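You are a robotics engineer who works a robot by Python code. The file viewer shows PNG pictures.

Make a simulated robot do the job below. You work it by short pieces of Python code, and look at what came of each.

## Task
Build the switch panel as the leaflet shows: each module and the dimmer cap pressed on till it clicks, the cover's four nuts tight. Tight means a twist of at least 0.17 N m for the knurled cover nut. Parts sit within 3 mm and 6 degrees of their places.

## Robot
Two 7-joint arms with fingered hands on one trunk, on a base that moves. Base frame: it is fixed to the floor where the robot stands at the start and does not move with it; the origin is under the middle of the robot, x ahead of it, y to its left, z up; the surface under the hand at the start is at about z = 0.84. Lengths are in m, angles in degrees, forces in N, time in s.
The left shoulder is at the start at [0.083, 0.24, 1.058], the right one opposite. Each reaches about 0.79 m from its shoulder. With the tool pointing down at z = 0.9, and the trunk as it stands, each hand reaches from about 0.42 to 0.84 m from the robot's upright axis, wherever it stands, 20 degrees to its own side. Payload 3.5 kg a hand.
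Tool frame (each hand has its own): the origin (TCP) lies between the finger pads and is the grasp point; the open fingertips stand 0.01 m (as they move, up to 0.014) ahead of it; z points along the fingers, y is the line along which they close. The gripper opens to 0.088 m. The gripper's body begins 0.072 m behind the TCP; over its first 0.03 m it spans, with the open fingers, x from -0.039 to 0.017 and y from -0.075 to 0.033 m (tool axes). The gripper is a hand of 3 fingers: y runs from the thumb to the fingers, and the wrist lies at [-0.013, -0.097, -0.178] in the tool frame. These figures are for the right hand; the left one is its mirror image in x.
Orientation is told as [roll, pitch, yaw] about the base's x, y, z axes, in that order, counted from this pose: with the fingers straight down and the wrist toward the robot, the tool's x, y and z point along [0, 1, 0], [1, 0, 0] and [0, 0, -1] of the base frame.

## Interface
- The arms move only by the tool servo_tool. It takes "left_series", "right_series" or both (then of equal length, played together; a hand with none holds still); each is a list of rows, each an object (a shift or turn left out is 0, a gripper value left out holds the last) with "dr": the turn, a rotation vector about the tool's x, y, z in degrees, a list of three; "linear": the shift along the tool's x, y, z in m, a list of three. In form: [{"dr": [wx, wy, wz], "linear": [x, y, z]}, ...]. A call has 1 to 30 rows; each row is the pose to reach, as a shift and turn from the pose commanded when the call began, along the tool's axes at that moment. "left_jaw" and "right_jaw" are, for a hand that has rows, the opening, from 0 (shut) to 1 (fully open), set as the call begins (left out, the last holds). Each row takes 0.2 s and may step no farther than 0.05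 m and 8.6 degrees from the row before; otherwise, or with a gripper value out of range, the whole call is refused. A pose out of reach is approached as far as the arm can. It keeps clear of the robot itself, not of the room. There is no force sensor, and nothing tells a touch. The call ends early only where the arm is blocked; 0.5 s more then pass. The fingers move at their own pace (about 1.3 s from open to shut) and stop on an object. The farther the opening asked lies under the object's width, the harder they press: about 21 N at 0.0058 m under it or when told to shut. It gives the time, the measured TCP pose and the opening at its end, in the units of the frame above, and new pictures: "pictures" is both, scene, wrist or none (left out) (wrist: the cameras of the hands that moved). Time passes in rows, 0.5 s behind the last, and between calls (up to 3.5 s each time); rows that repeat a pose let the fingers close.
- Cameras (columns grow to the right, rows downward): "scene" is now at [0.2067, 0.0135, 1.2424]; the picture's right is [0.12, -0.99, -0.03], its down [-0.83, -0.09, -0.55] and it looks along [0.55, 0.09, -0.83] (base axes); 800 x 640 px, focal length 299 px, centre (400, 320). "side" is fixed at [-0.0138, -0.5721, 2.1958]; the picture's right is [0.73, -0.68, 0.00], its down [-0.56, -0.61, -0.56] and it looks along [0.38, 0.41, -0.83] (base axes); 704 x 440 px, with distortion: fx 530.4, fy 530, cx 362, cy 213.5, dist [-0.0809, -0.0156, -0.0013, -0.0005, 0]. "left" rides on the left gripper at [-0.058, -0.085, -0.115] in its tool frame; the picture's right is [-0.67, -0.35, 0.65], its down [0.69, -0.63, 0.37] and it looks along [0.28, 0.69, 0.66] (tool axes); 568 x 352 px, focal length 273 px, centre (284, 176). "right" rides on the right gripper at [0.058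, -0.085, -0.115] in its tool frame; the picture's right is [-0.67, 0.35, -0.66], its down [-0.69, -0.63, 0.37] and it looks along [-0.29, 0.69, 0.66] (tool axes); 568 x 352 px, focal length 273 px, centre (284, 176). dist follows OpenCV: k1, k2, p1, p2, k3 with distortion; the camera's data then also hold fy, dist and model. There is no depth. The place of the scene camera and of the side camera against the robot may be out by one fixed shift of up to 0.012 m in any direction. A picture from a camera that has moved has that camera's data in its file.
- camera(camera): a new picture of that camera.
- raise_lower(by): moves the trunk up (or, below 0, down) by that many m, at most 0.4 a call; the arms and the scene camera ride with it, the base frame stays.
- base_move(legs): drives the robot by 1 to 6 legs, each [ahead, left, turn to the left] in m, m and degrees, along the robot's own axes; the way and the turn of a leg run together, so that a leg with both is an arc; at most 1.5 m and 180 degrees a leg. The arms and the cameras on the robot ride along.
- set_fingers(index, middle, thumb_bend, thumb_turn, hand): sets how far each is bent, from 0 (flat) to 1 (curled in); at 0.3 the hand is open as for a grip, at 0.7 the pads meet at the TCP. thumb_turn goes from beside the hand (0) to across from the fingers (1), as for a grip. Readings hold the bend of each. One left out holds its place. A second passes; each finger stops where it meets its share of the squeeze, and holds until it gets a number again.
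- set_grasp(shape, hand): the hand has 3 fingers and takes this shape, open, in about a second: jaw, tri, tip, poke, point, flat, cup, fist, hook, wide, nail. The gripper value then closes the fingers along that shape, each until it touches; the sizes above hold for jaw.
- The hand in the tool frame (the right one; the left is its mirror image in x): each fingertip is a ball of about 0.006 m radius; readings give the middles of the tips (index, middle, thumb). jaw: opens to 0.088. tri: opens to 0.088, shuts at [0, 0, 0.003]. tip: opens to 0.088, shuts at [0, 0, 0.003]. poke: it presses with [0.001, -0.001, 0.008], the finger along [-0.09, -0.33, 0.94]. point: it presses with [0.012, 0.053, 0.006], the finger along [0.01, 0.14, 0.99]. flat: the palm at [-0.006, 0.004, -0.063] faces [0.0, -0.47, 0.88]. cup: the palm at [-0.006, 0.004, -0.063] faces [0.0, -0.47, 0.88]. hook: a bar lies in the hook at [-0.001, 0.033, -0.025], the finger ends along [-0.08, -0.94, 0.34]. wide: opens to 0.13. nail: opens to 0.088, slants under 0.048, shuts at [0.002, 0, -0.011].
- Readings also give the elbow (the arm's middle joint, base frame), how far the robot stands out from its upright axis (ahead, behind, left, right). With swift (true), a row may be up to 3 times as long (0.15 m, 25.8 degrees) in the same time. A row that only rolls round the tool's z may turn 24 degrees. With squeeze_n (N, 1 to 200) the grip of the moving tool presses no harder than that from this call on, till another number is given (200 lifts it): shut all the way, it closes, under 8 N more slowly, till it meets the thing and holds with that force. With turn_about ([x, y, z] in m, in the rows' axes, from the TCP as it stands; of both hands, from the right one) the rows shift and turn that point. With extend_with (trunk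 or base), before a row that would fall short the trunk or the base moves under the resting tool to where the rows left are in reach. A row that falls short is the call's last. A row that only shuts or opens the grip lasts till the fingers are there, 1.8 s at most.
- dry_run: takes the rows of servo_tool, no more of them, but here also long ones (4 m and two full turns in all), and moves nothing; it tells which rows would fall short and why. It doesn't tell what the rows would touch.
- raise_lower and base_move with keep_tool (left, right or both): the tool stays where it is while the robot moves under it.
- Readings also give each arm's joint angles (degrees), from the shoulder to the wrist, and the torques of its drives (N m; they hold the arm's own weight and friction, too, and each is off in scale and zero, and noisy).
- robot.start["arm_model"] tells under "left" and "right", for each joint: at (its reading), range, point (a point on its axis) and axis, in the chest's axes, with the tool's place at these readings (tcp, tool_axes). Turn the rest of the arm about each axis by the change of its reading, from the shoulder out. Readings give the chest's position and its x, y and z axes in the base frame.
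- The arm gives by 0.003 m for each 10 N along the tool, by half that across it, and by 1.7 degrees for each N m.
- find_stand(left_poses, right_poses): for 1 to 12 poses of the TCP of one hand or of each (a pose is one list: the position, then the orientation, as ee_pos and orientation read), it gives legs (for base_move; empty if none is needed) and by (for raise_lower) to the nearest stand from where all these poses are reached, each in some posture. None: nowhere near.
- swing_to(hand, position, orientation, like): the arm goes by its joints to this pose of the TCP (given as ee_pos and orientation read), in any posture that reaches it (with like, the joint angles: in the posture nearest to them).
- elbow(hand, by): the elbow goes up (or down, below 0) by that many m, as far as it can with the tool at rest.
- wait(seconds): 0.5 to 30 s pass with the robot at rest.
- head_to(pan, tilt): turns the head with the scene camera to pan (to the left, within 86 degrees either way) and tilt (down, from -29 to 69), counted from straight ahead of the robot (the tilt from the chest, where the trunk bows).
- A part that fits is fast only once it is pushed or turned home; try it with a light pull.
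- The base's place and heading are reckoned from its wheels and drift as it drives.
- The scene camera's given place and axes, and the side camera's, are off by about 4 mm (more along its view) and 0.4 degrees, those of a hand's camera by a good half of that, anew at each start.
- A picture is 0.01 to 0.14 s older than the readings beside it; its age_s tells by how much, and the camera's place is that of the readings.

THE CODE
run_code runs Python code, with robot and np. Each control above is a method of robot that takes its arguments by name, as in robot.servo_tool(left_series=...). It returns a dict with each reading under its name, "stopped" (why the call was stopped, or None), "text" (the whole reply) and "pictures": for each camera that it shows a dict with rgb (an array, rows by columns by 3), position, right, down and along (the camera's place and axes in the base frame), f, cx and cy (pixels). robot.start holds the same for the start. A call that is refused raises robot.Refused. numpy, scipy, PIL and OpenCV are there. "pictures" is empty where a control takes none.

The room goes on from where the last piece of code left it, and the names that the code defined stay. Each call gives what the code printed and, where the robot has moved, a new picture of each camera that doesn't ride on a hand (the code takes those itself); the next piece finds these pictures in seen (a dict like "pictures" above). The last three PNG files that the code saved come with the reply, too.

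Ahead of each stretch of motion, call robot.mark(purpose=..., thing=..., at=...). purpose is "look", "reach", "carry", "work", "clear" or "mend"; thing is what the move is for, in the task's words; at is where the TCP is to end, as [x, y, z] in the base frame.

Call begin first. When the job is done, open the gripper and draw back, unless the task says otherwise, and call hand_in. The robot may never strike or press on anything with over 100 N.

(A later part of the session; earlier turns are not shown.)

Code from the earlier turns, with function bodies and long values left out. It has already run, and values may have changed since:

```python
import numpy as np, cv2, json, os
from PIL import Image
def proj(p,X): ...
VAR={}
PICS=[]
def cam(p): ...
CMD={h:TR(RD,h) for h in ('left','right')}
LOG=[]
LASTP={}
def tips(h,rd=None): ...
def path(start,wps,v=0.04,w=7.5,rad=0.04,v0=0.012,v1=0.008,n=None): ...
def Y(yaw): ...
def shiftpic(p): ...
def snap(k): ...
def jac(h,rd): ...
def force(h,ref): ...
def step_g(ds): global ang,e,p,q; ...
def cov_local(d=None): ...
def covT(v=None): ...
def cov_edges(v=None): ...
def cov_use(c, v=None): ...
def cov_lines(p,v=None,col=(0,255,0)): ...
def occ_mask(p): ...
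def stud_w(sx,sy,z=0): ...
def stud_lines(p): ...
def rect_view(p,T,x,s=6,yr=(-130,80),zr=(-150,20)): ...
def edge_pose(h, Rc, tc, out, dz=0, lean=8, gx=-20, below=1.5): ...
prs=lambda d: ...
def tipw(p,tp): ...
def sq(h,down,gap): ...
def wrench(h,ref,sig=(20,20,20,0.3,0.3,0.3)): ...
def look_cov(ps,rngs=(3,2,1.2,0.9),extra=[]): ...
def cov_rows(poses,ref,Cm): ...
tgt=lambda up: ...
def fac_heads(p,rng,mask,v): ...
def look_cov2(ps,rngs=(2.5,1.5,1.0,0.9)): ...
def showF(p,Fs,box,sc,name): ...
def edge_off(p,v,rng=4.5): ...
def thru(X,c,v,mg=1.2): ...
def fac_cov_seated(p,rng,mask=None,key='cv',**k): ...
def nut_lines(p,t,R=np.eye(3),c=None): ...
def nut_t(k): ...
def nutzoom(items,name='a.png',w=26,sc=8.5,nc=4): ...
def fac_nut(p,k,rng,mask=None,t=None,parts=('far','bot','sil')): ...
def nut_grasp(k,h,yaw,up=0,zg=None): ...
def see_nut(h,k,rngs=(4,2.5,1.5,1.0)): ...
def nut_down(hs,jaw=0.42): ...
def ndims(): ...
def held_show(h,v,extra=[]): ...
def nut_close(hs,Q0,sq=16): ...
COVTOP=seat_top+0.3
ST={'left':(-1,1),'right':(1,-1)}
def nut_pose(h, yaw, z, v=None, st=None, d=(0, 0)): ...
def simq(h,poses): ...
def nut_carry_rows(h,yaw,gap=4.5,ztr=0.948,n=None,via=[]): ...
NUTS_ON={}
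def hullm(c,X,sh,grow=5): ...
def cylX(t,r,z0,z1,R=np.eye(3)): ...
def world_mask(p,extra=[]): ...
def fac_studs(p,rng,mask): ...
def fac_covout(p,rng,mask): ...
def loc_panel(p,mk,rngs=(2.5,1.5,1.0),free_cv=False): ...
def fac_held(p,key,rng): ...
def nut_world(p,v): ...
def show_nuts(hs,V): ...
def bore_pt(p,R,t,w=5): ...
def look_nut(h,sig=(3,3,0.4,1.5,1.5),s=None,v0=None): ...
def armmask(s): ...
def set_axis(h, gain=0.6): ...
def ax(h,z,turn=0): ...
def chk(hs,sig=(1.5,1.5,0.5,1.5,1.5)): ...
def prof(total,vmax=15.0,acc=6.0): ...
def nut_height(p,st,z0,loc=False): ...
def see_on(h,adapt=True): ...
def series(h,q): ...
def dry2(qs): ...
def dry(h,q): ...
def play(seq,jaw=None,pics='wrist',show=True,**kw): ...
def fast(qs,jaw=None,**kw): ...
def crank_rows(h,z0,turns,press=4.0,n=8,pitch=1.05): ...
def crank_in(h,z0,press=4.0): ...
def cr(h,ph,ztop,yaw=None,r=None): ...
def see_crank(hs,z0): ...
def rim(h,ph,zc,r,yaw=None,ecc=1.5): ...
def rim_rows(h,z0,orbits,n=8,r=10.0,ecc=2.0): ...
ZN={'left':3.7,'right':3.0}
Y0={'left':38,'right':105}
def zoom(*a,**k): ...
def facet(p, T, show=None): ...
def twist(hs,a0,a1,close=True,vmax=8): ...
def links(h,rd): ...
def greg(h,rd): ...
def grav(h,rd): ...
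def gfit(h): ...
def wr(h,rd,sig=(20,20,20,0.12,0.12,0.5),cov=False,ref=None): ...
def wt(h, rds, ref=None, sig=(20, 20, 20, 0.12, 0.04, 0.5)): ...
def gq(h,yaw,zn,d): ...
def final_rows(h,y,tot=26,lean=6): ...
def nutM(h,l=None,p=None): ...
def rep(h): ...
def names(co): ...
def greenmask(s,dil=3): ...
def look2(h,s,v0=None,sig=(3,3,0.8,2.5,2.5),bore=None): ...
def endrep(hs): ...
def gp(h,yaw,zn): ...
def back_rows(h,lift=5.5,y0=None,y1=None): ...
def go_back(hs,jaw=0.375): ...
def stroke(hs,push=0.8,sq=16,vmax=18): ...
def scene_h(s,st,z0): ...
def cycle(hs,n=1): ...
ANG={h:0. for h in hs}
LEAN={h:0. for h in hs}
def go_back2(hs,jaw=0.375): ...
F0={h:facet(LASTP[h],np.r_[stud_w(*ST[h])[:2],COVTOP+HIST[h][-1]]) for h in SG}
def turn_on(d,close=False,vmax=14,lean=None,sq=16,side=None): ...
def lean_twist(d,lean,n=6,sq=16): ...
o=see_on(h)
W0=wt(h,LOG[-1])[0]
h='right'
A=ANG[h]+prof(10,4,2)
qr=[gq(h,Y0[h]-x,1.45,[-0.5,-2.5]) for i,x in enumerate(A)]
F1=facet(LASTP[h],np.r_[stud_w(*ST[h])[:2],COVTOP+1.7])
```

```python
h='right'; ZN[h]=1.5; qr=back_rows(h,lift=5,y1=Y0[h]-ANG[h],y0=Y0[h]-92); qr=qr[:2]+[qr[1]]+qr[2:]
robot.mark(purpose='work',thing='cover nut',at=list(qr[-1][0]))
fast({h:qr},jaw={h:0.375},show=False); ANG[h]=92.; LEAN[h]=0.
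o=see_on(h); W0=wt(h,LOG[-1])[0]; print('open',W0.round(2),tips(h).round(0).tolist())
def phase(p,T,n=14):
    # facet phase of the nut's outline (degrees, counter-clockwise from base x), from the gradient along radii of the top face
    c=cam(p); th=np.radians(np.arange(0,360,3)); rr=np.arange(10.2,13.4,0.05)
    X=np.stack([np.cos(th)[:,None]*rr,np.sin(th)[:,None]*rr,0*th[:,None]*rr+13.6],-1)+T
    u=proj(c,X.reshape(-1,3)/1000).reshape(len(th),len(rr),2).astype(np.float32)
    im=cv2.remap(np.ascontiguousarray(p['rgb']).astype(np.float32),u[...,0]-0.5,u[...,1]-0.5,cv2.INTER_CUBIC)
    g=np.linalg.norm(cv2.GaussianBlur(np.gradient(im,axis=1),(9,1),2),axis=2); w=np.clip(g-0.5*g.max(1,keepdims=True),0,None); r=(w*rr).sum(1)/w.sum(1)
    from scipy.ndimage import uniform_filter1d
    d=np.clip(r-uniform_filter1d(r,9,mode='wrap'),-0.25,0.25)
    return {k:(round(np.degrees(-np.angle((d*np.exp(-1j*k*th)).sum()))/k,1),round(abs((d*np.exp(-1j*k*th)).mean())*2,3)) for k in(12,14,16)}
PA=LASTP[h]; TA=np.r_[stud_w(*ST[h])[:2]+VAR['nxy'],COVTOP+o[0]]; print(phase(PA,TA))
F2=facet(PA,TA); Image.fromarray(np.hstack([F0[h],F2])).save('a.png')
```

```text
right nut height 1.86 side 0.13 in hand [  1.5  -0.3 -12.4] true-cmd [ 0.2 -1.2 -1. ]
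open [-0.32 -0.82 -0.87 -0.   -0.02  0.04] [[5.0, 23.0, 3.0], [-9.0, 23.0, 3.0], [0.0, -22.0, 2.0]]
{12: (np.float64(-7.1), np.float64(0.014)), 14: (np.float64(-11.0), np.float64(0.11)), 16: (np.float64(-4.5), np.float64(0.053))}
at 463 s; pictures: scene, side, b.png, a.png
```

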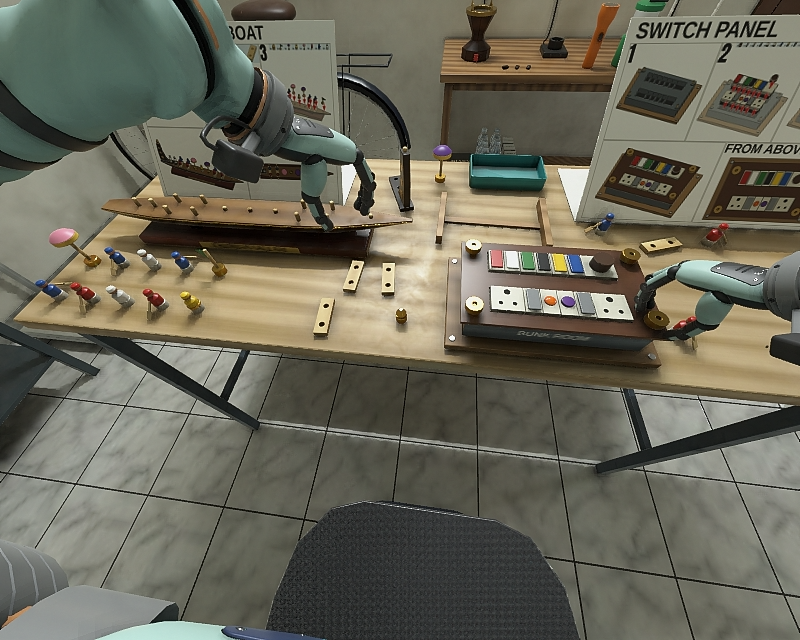

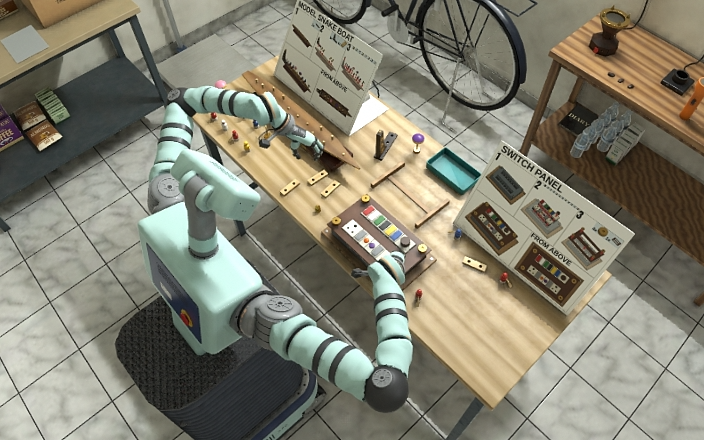

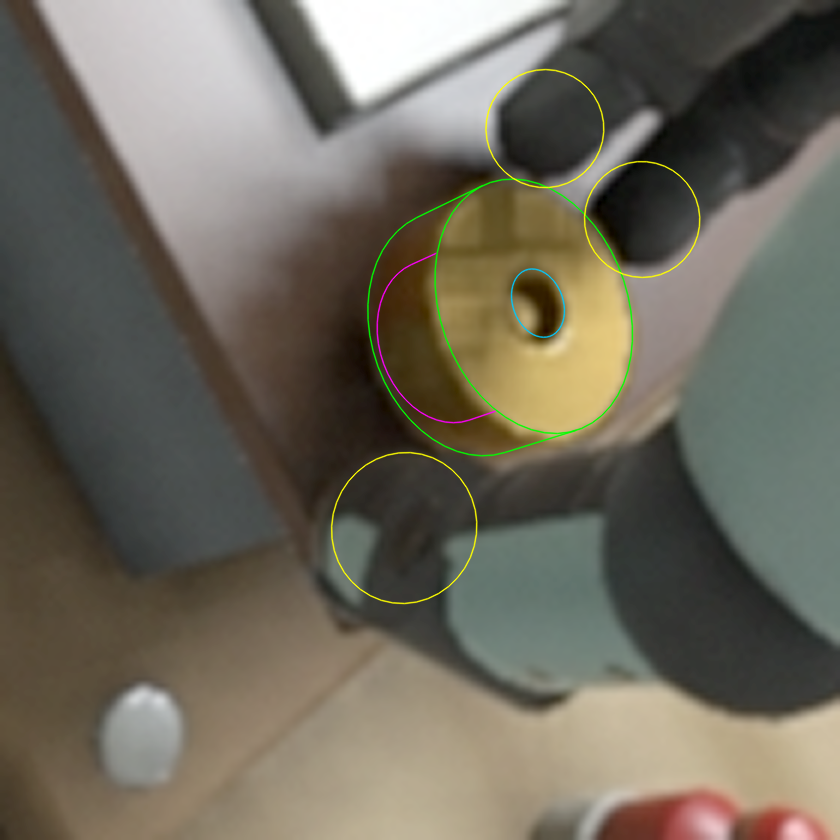

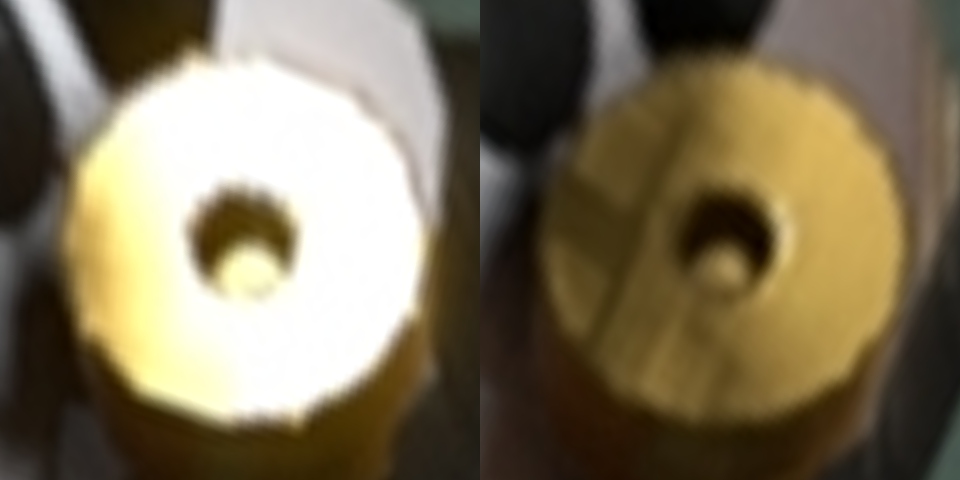

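```python
h='right'; A=ANG[h]+np.array([7,17,26,31.]); qr=[CMD[h]]+[gq(h,Y0[h]-x,1.45,[0,-min(1,0.5*(i+1))]) for i,x in enumerate(A)]; ANG[h]=A[-1]; LEAN[h]=1
robot.mark(purpose='work',thing='cover nut',at=list(qr[-1][0]))
fast({h:qr},jaw={h:0.0},squeeze_n=200,show=False); endrep([h])
F1=facet(LASTP[h],TA); Image.fromarray(np.hstack([F2,F1])).save('a.png')
zoom(LASTP[h],180,150,360,330,4,'b.png',gamma=0.7);
```

```text
right t 464.9 F [-2.4 -1.2 -2. ] Mz 0.20 tips [[5.0, 14.0, 2.0], [-10.0, 14.0, 3.0], [-7.0, -14.0, 1.0]] err [ 0.9  0.7 -1.1] Fbase [-1.5 -2.2  2. ]
at 465 s; pictures: scene, side, a.png, b.png
```

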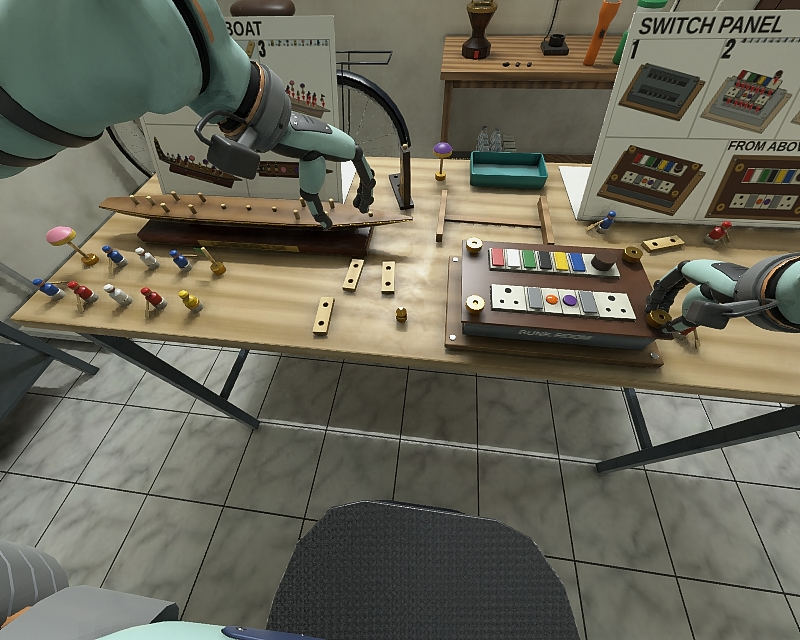

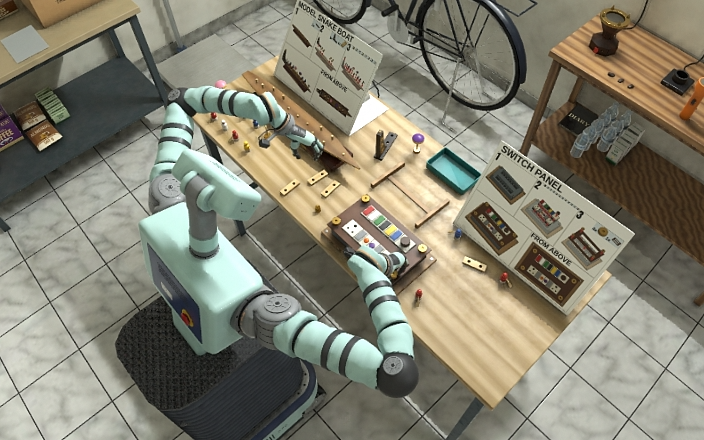

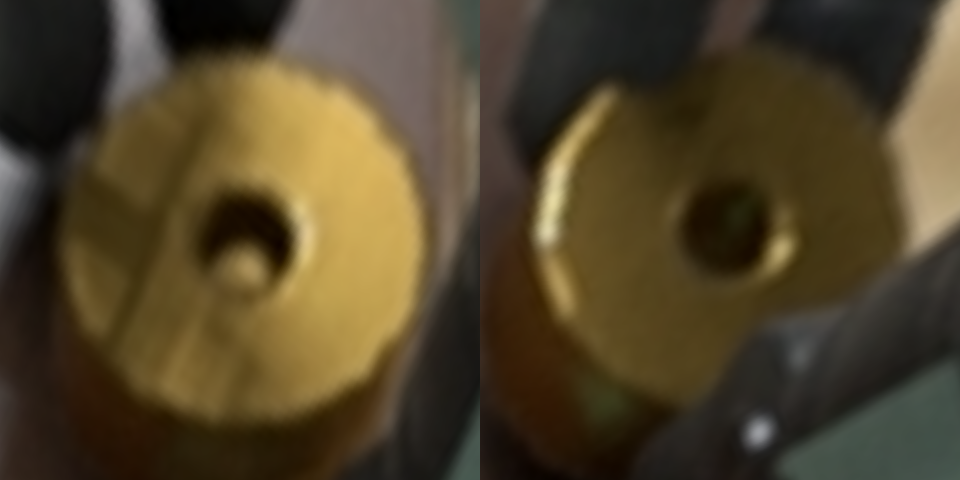

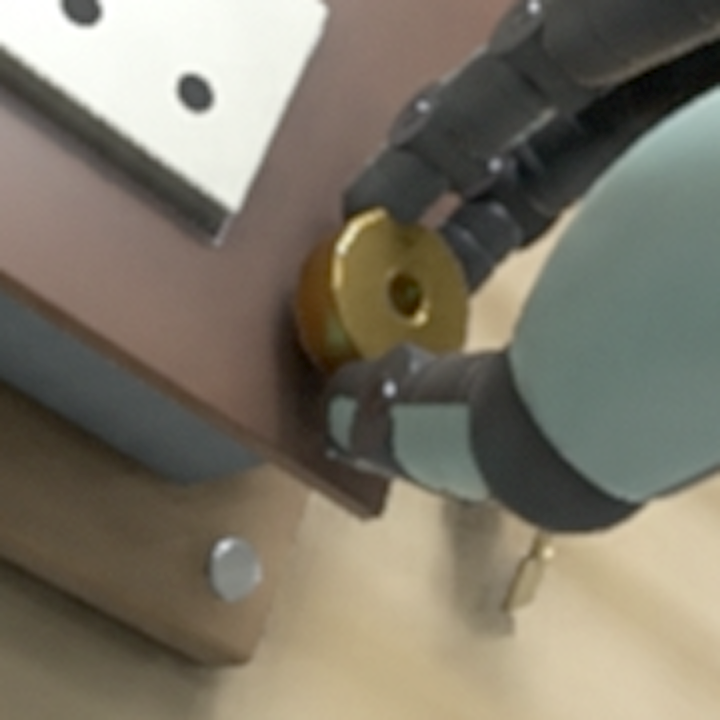

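```python
h='right'; y=Y0[h]-ANG[h]; a=gq(h,y,1.8,[0,0]); b=gq(h,y,7,[0,0]); ENDR=(np.array([0.49,-0.27,1.02]),Y(30))
qr=[a,b]+path(b,[(np.r_[b[0][:2],0.975],b[1]),ENDR],v=0.04,w=8,rad=0.03,v0=0.012,v1=0.008)
robot.mark(purpose='clear',thing='cover nut',at=list(qr[-1][0]))
fast({h:qr},jaw={h:0.6}); NUTS_ON[(-1,-1)]=COVTOP+1.8
s=snap('scene'); print([scene_h(s,st,1.7)[:2] for st in((1,1),(-1,1),(1,-1),(-1,-1))])
zoom(s,430,220,700,380,5,'a.png',gamma=0.8); zoom(s,580,100,800,230,6,'c.png',gamma=0.8)
Image.fromarray(LASTP['right']['rgb']).resize((1136,704),Image.LANCZOS).save('b.png')
```

```text
right t 467.6 [0.4887, -0.2705, 1.0194] [0.3, -0.4, 29.7] w 0.0534 err [-1.3 -0.5 -0.6] q [91.3, 122.3, -69.5, 114.2, 141.1, -65.8, 0.5]
[(np.float64(1.52), array([0.02, 0.1 ])), (np.float64(1.55), array([0.06, 0.24])), (np.float64(1.86), array([-0.13, -0.16])), (np.float64(1.63), array([-0.23, -0.2 ]))]
at 468 s; pictures: scene, side, a.png, c.png, b.png
```

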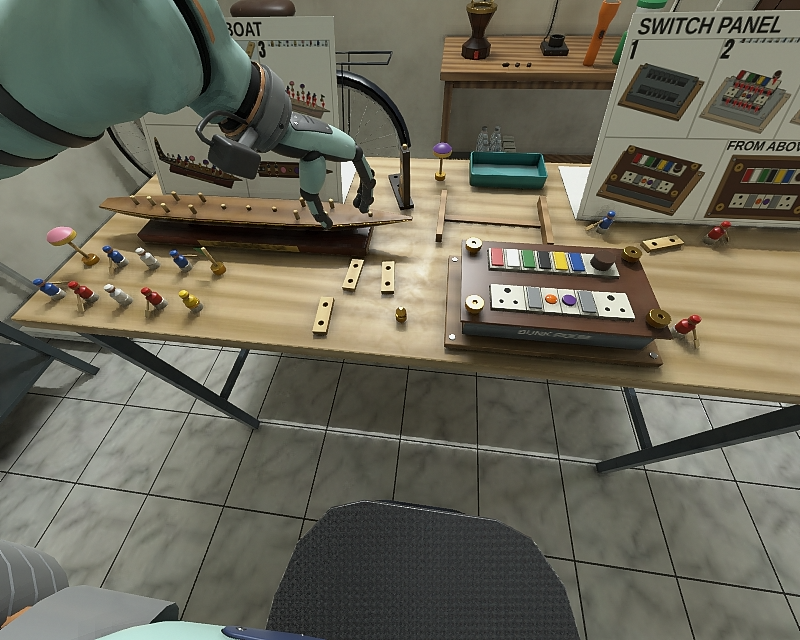

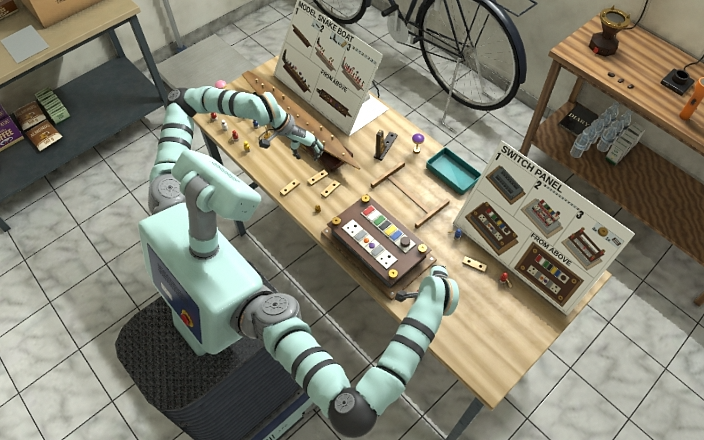

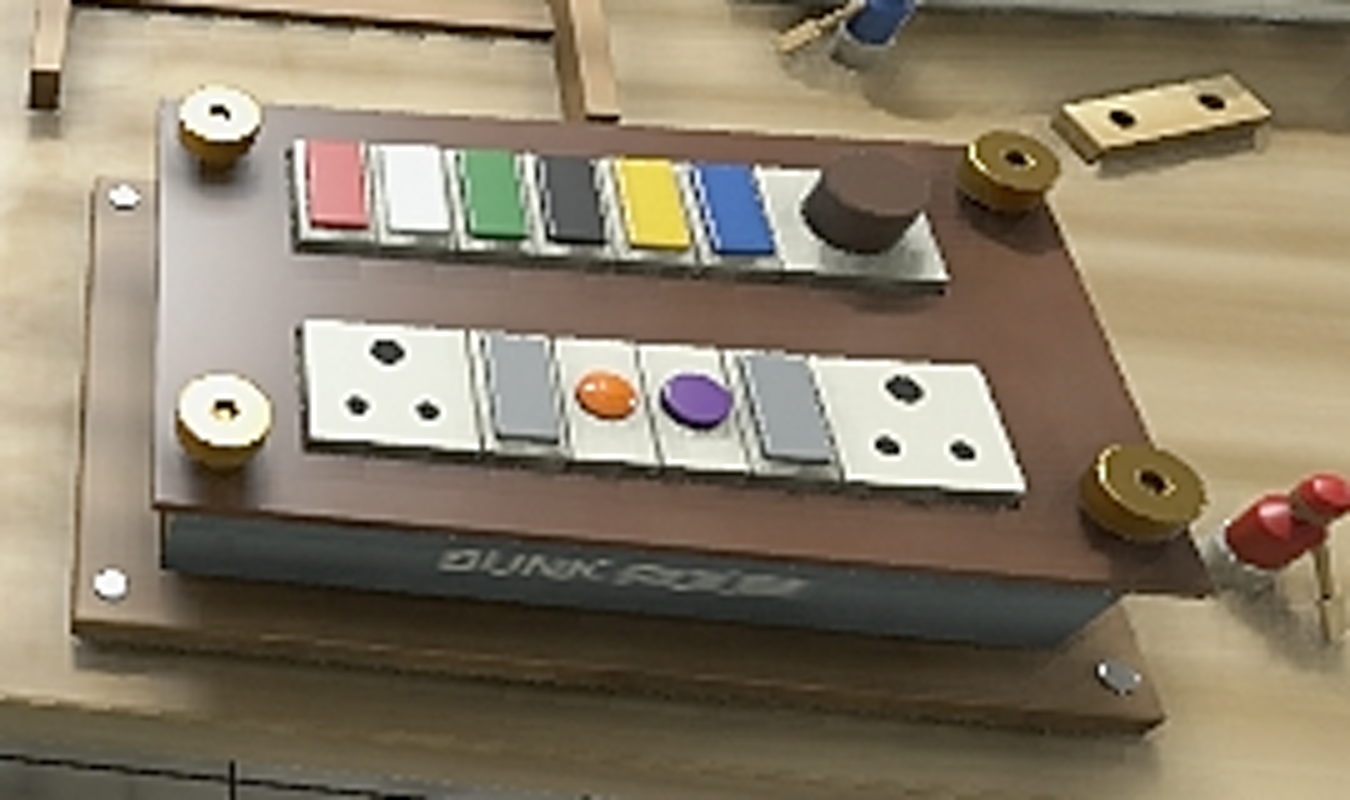

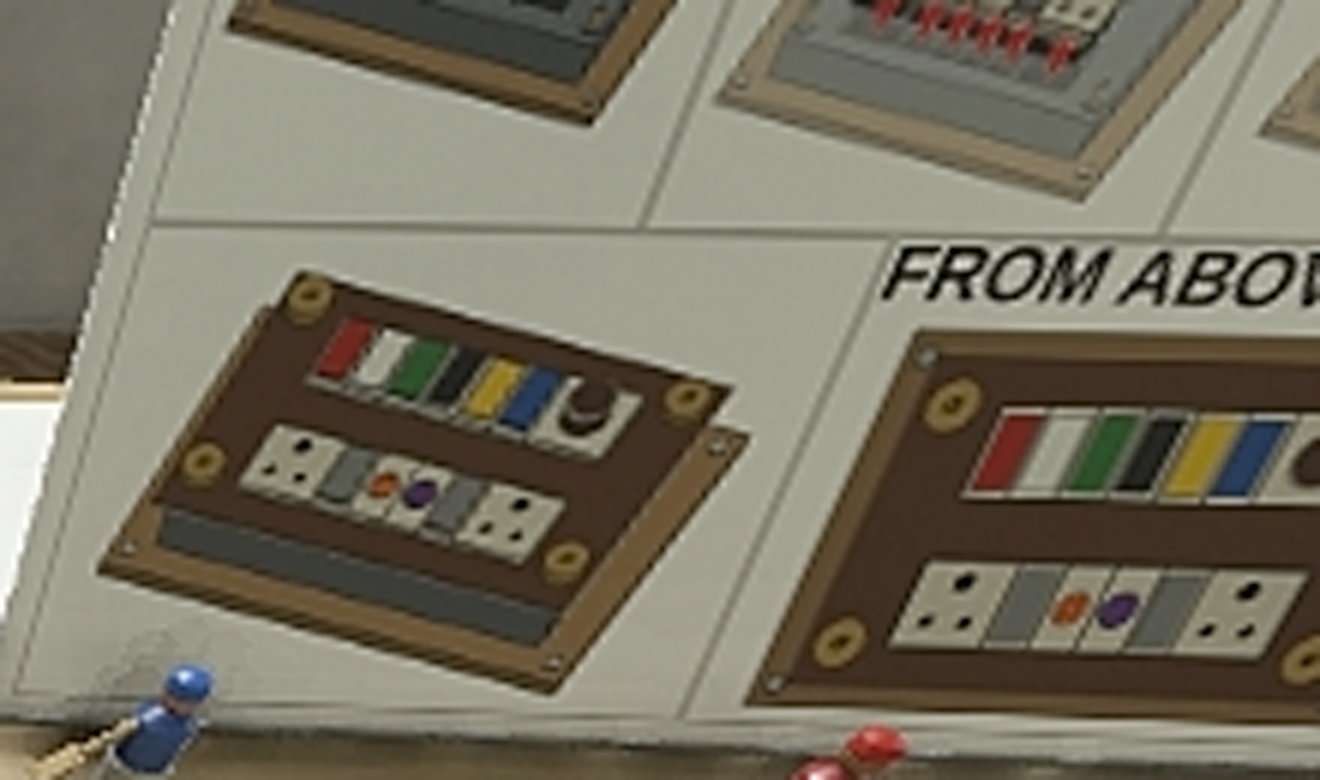

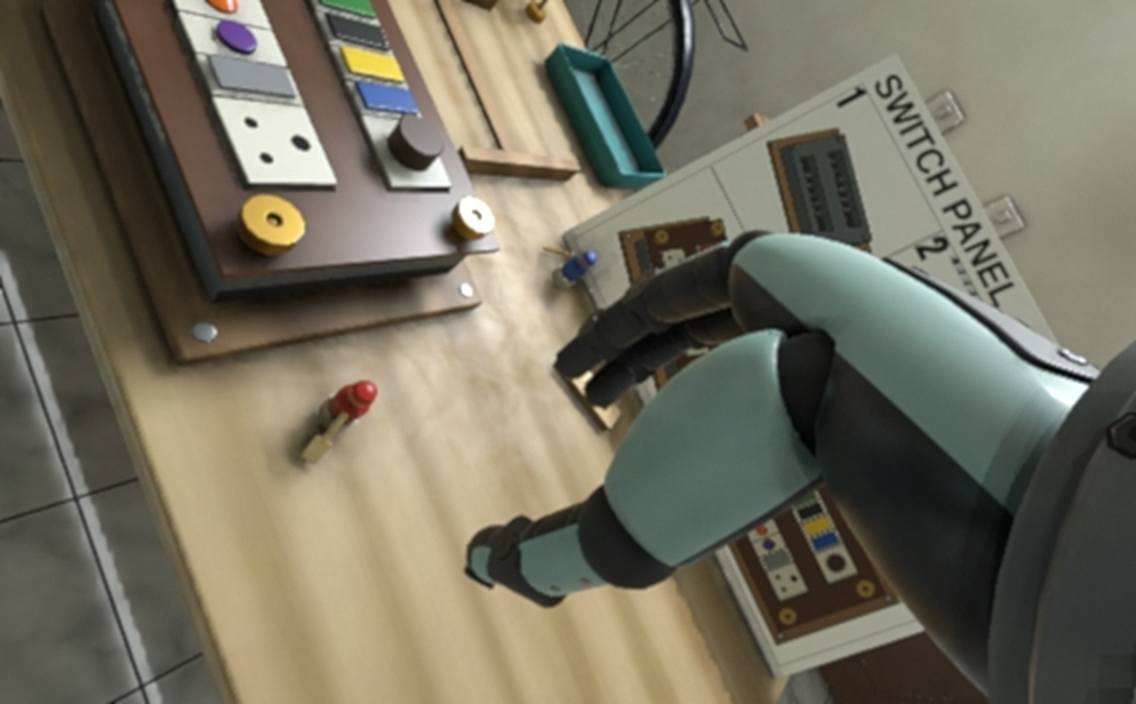

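```python
PL=PICS if isinstance(PICS,list) else list(PICS.values())
def pick(camn,t): 
    c=[p for p in PL if p['_cam']==camn and abs(p['_rd']['t']-t)<0.35]; return c[0]
ims=[]
for camn,t,st in(('right',323.9,(1,-1)),('right',328.8,(1,-1)),('right',330.6,(1,-1)),('right',444.2,(-1,-1)),('right',457.3,(-1,-1)),('right',463.2,(-1,-1)),('left',323.9,(-1,1)),('left',330.6,(-1,1)),('left',432.3,(1,1)),('left',447.1,(1,1))):
    try: p=pick(camn,t)
    except Exception: 
        ts=sorted({p['_rd']['t'] for p in PL if p['_cam']==camn},key=lambda x:abs(x-t)); p=pick(camn,ts[0])
    T=np.r_[stud_w(*st)[:2],COVTOP+1.9]; u=proj(cam(p),(T+[0,0,13.6])[None]/1000)[0]
    im=zoom(p,u[0]-12,u[1]-12,u[0]+12,u[1]+12,12,'a.png',gamma=0.8); cv2.putText(im,'%s %.0f'%(st,p['_rd']['t']),(4,16),0,0.55,(0,0,255),2); ims.append(im)
Image.fromarray(np.vstack([np.hstack(ims[:5]),np.hstack(ims[5:])])).save('a.png')
sd=snap('side'); s0=robot.start['pictures']['side']['rgb']
Image.fromarray(np.vstack([cv2.resize(np.array(x)[60:330,170:620],None,fx=2.4,fy=2.4,interpolation=cv2.INTER_CUBIC) for x in(s0,sd['rgb'])])).save('b.png')
```

```text
at 468 s; pictures: a.png, b.png
```

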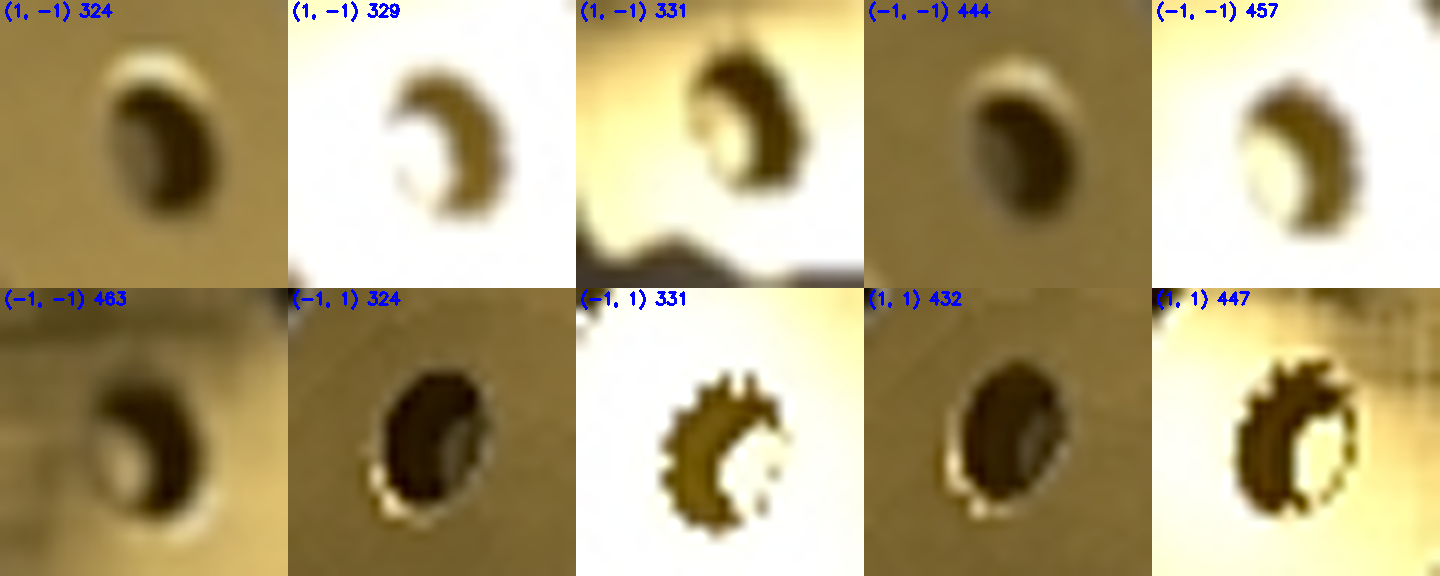

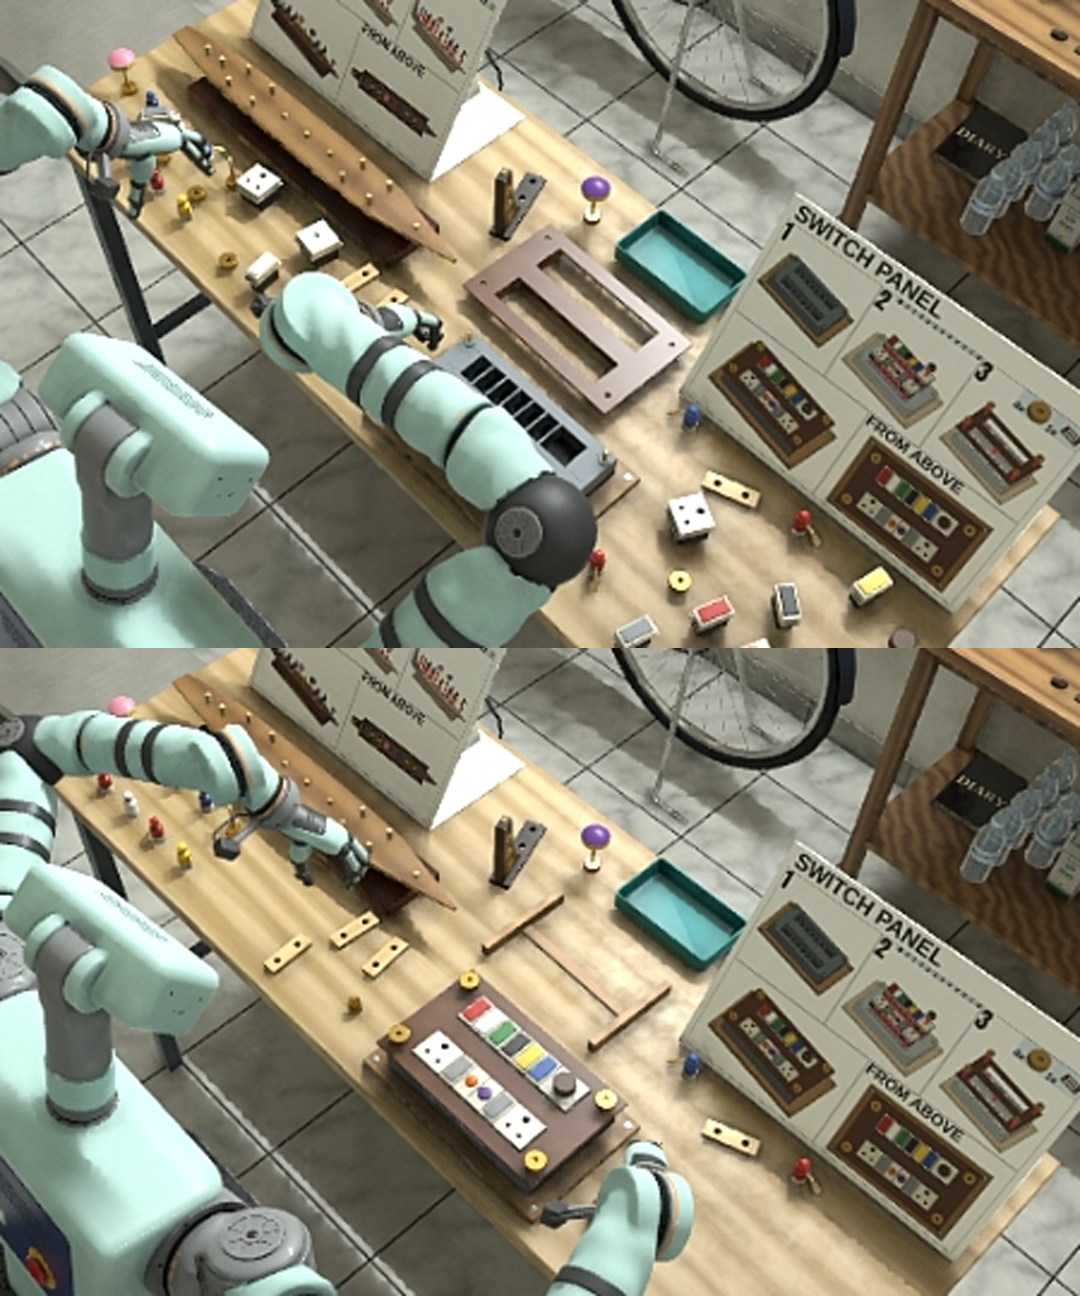

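Request:
hand_in()

```text
Handed in.
```

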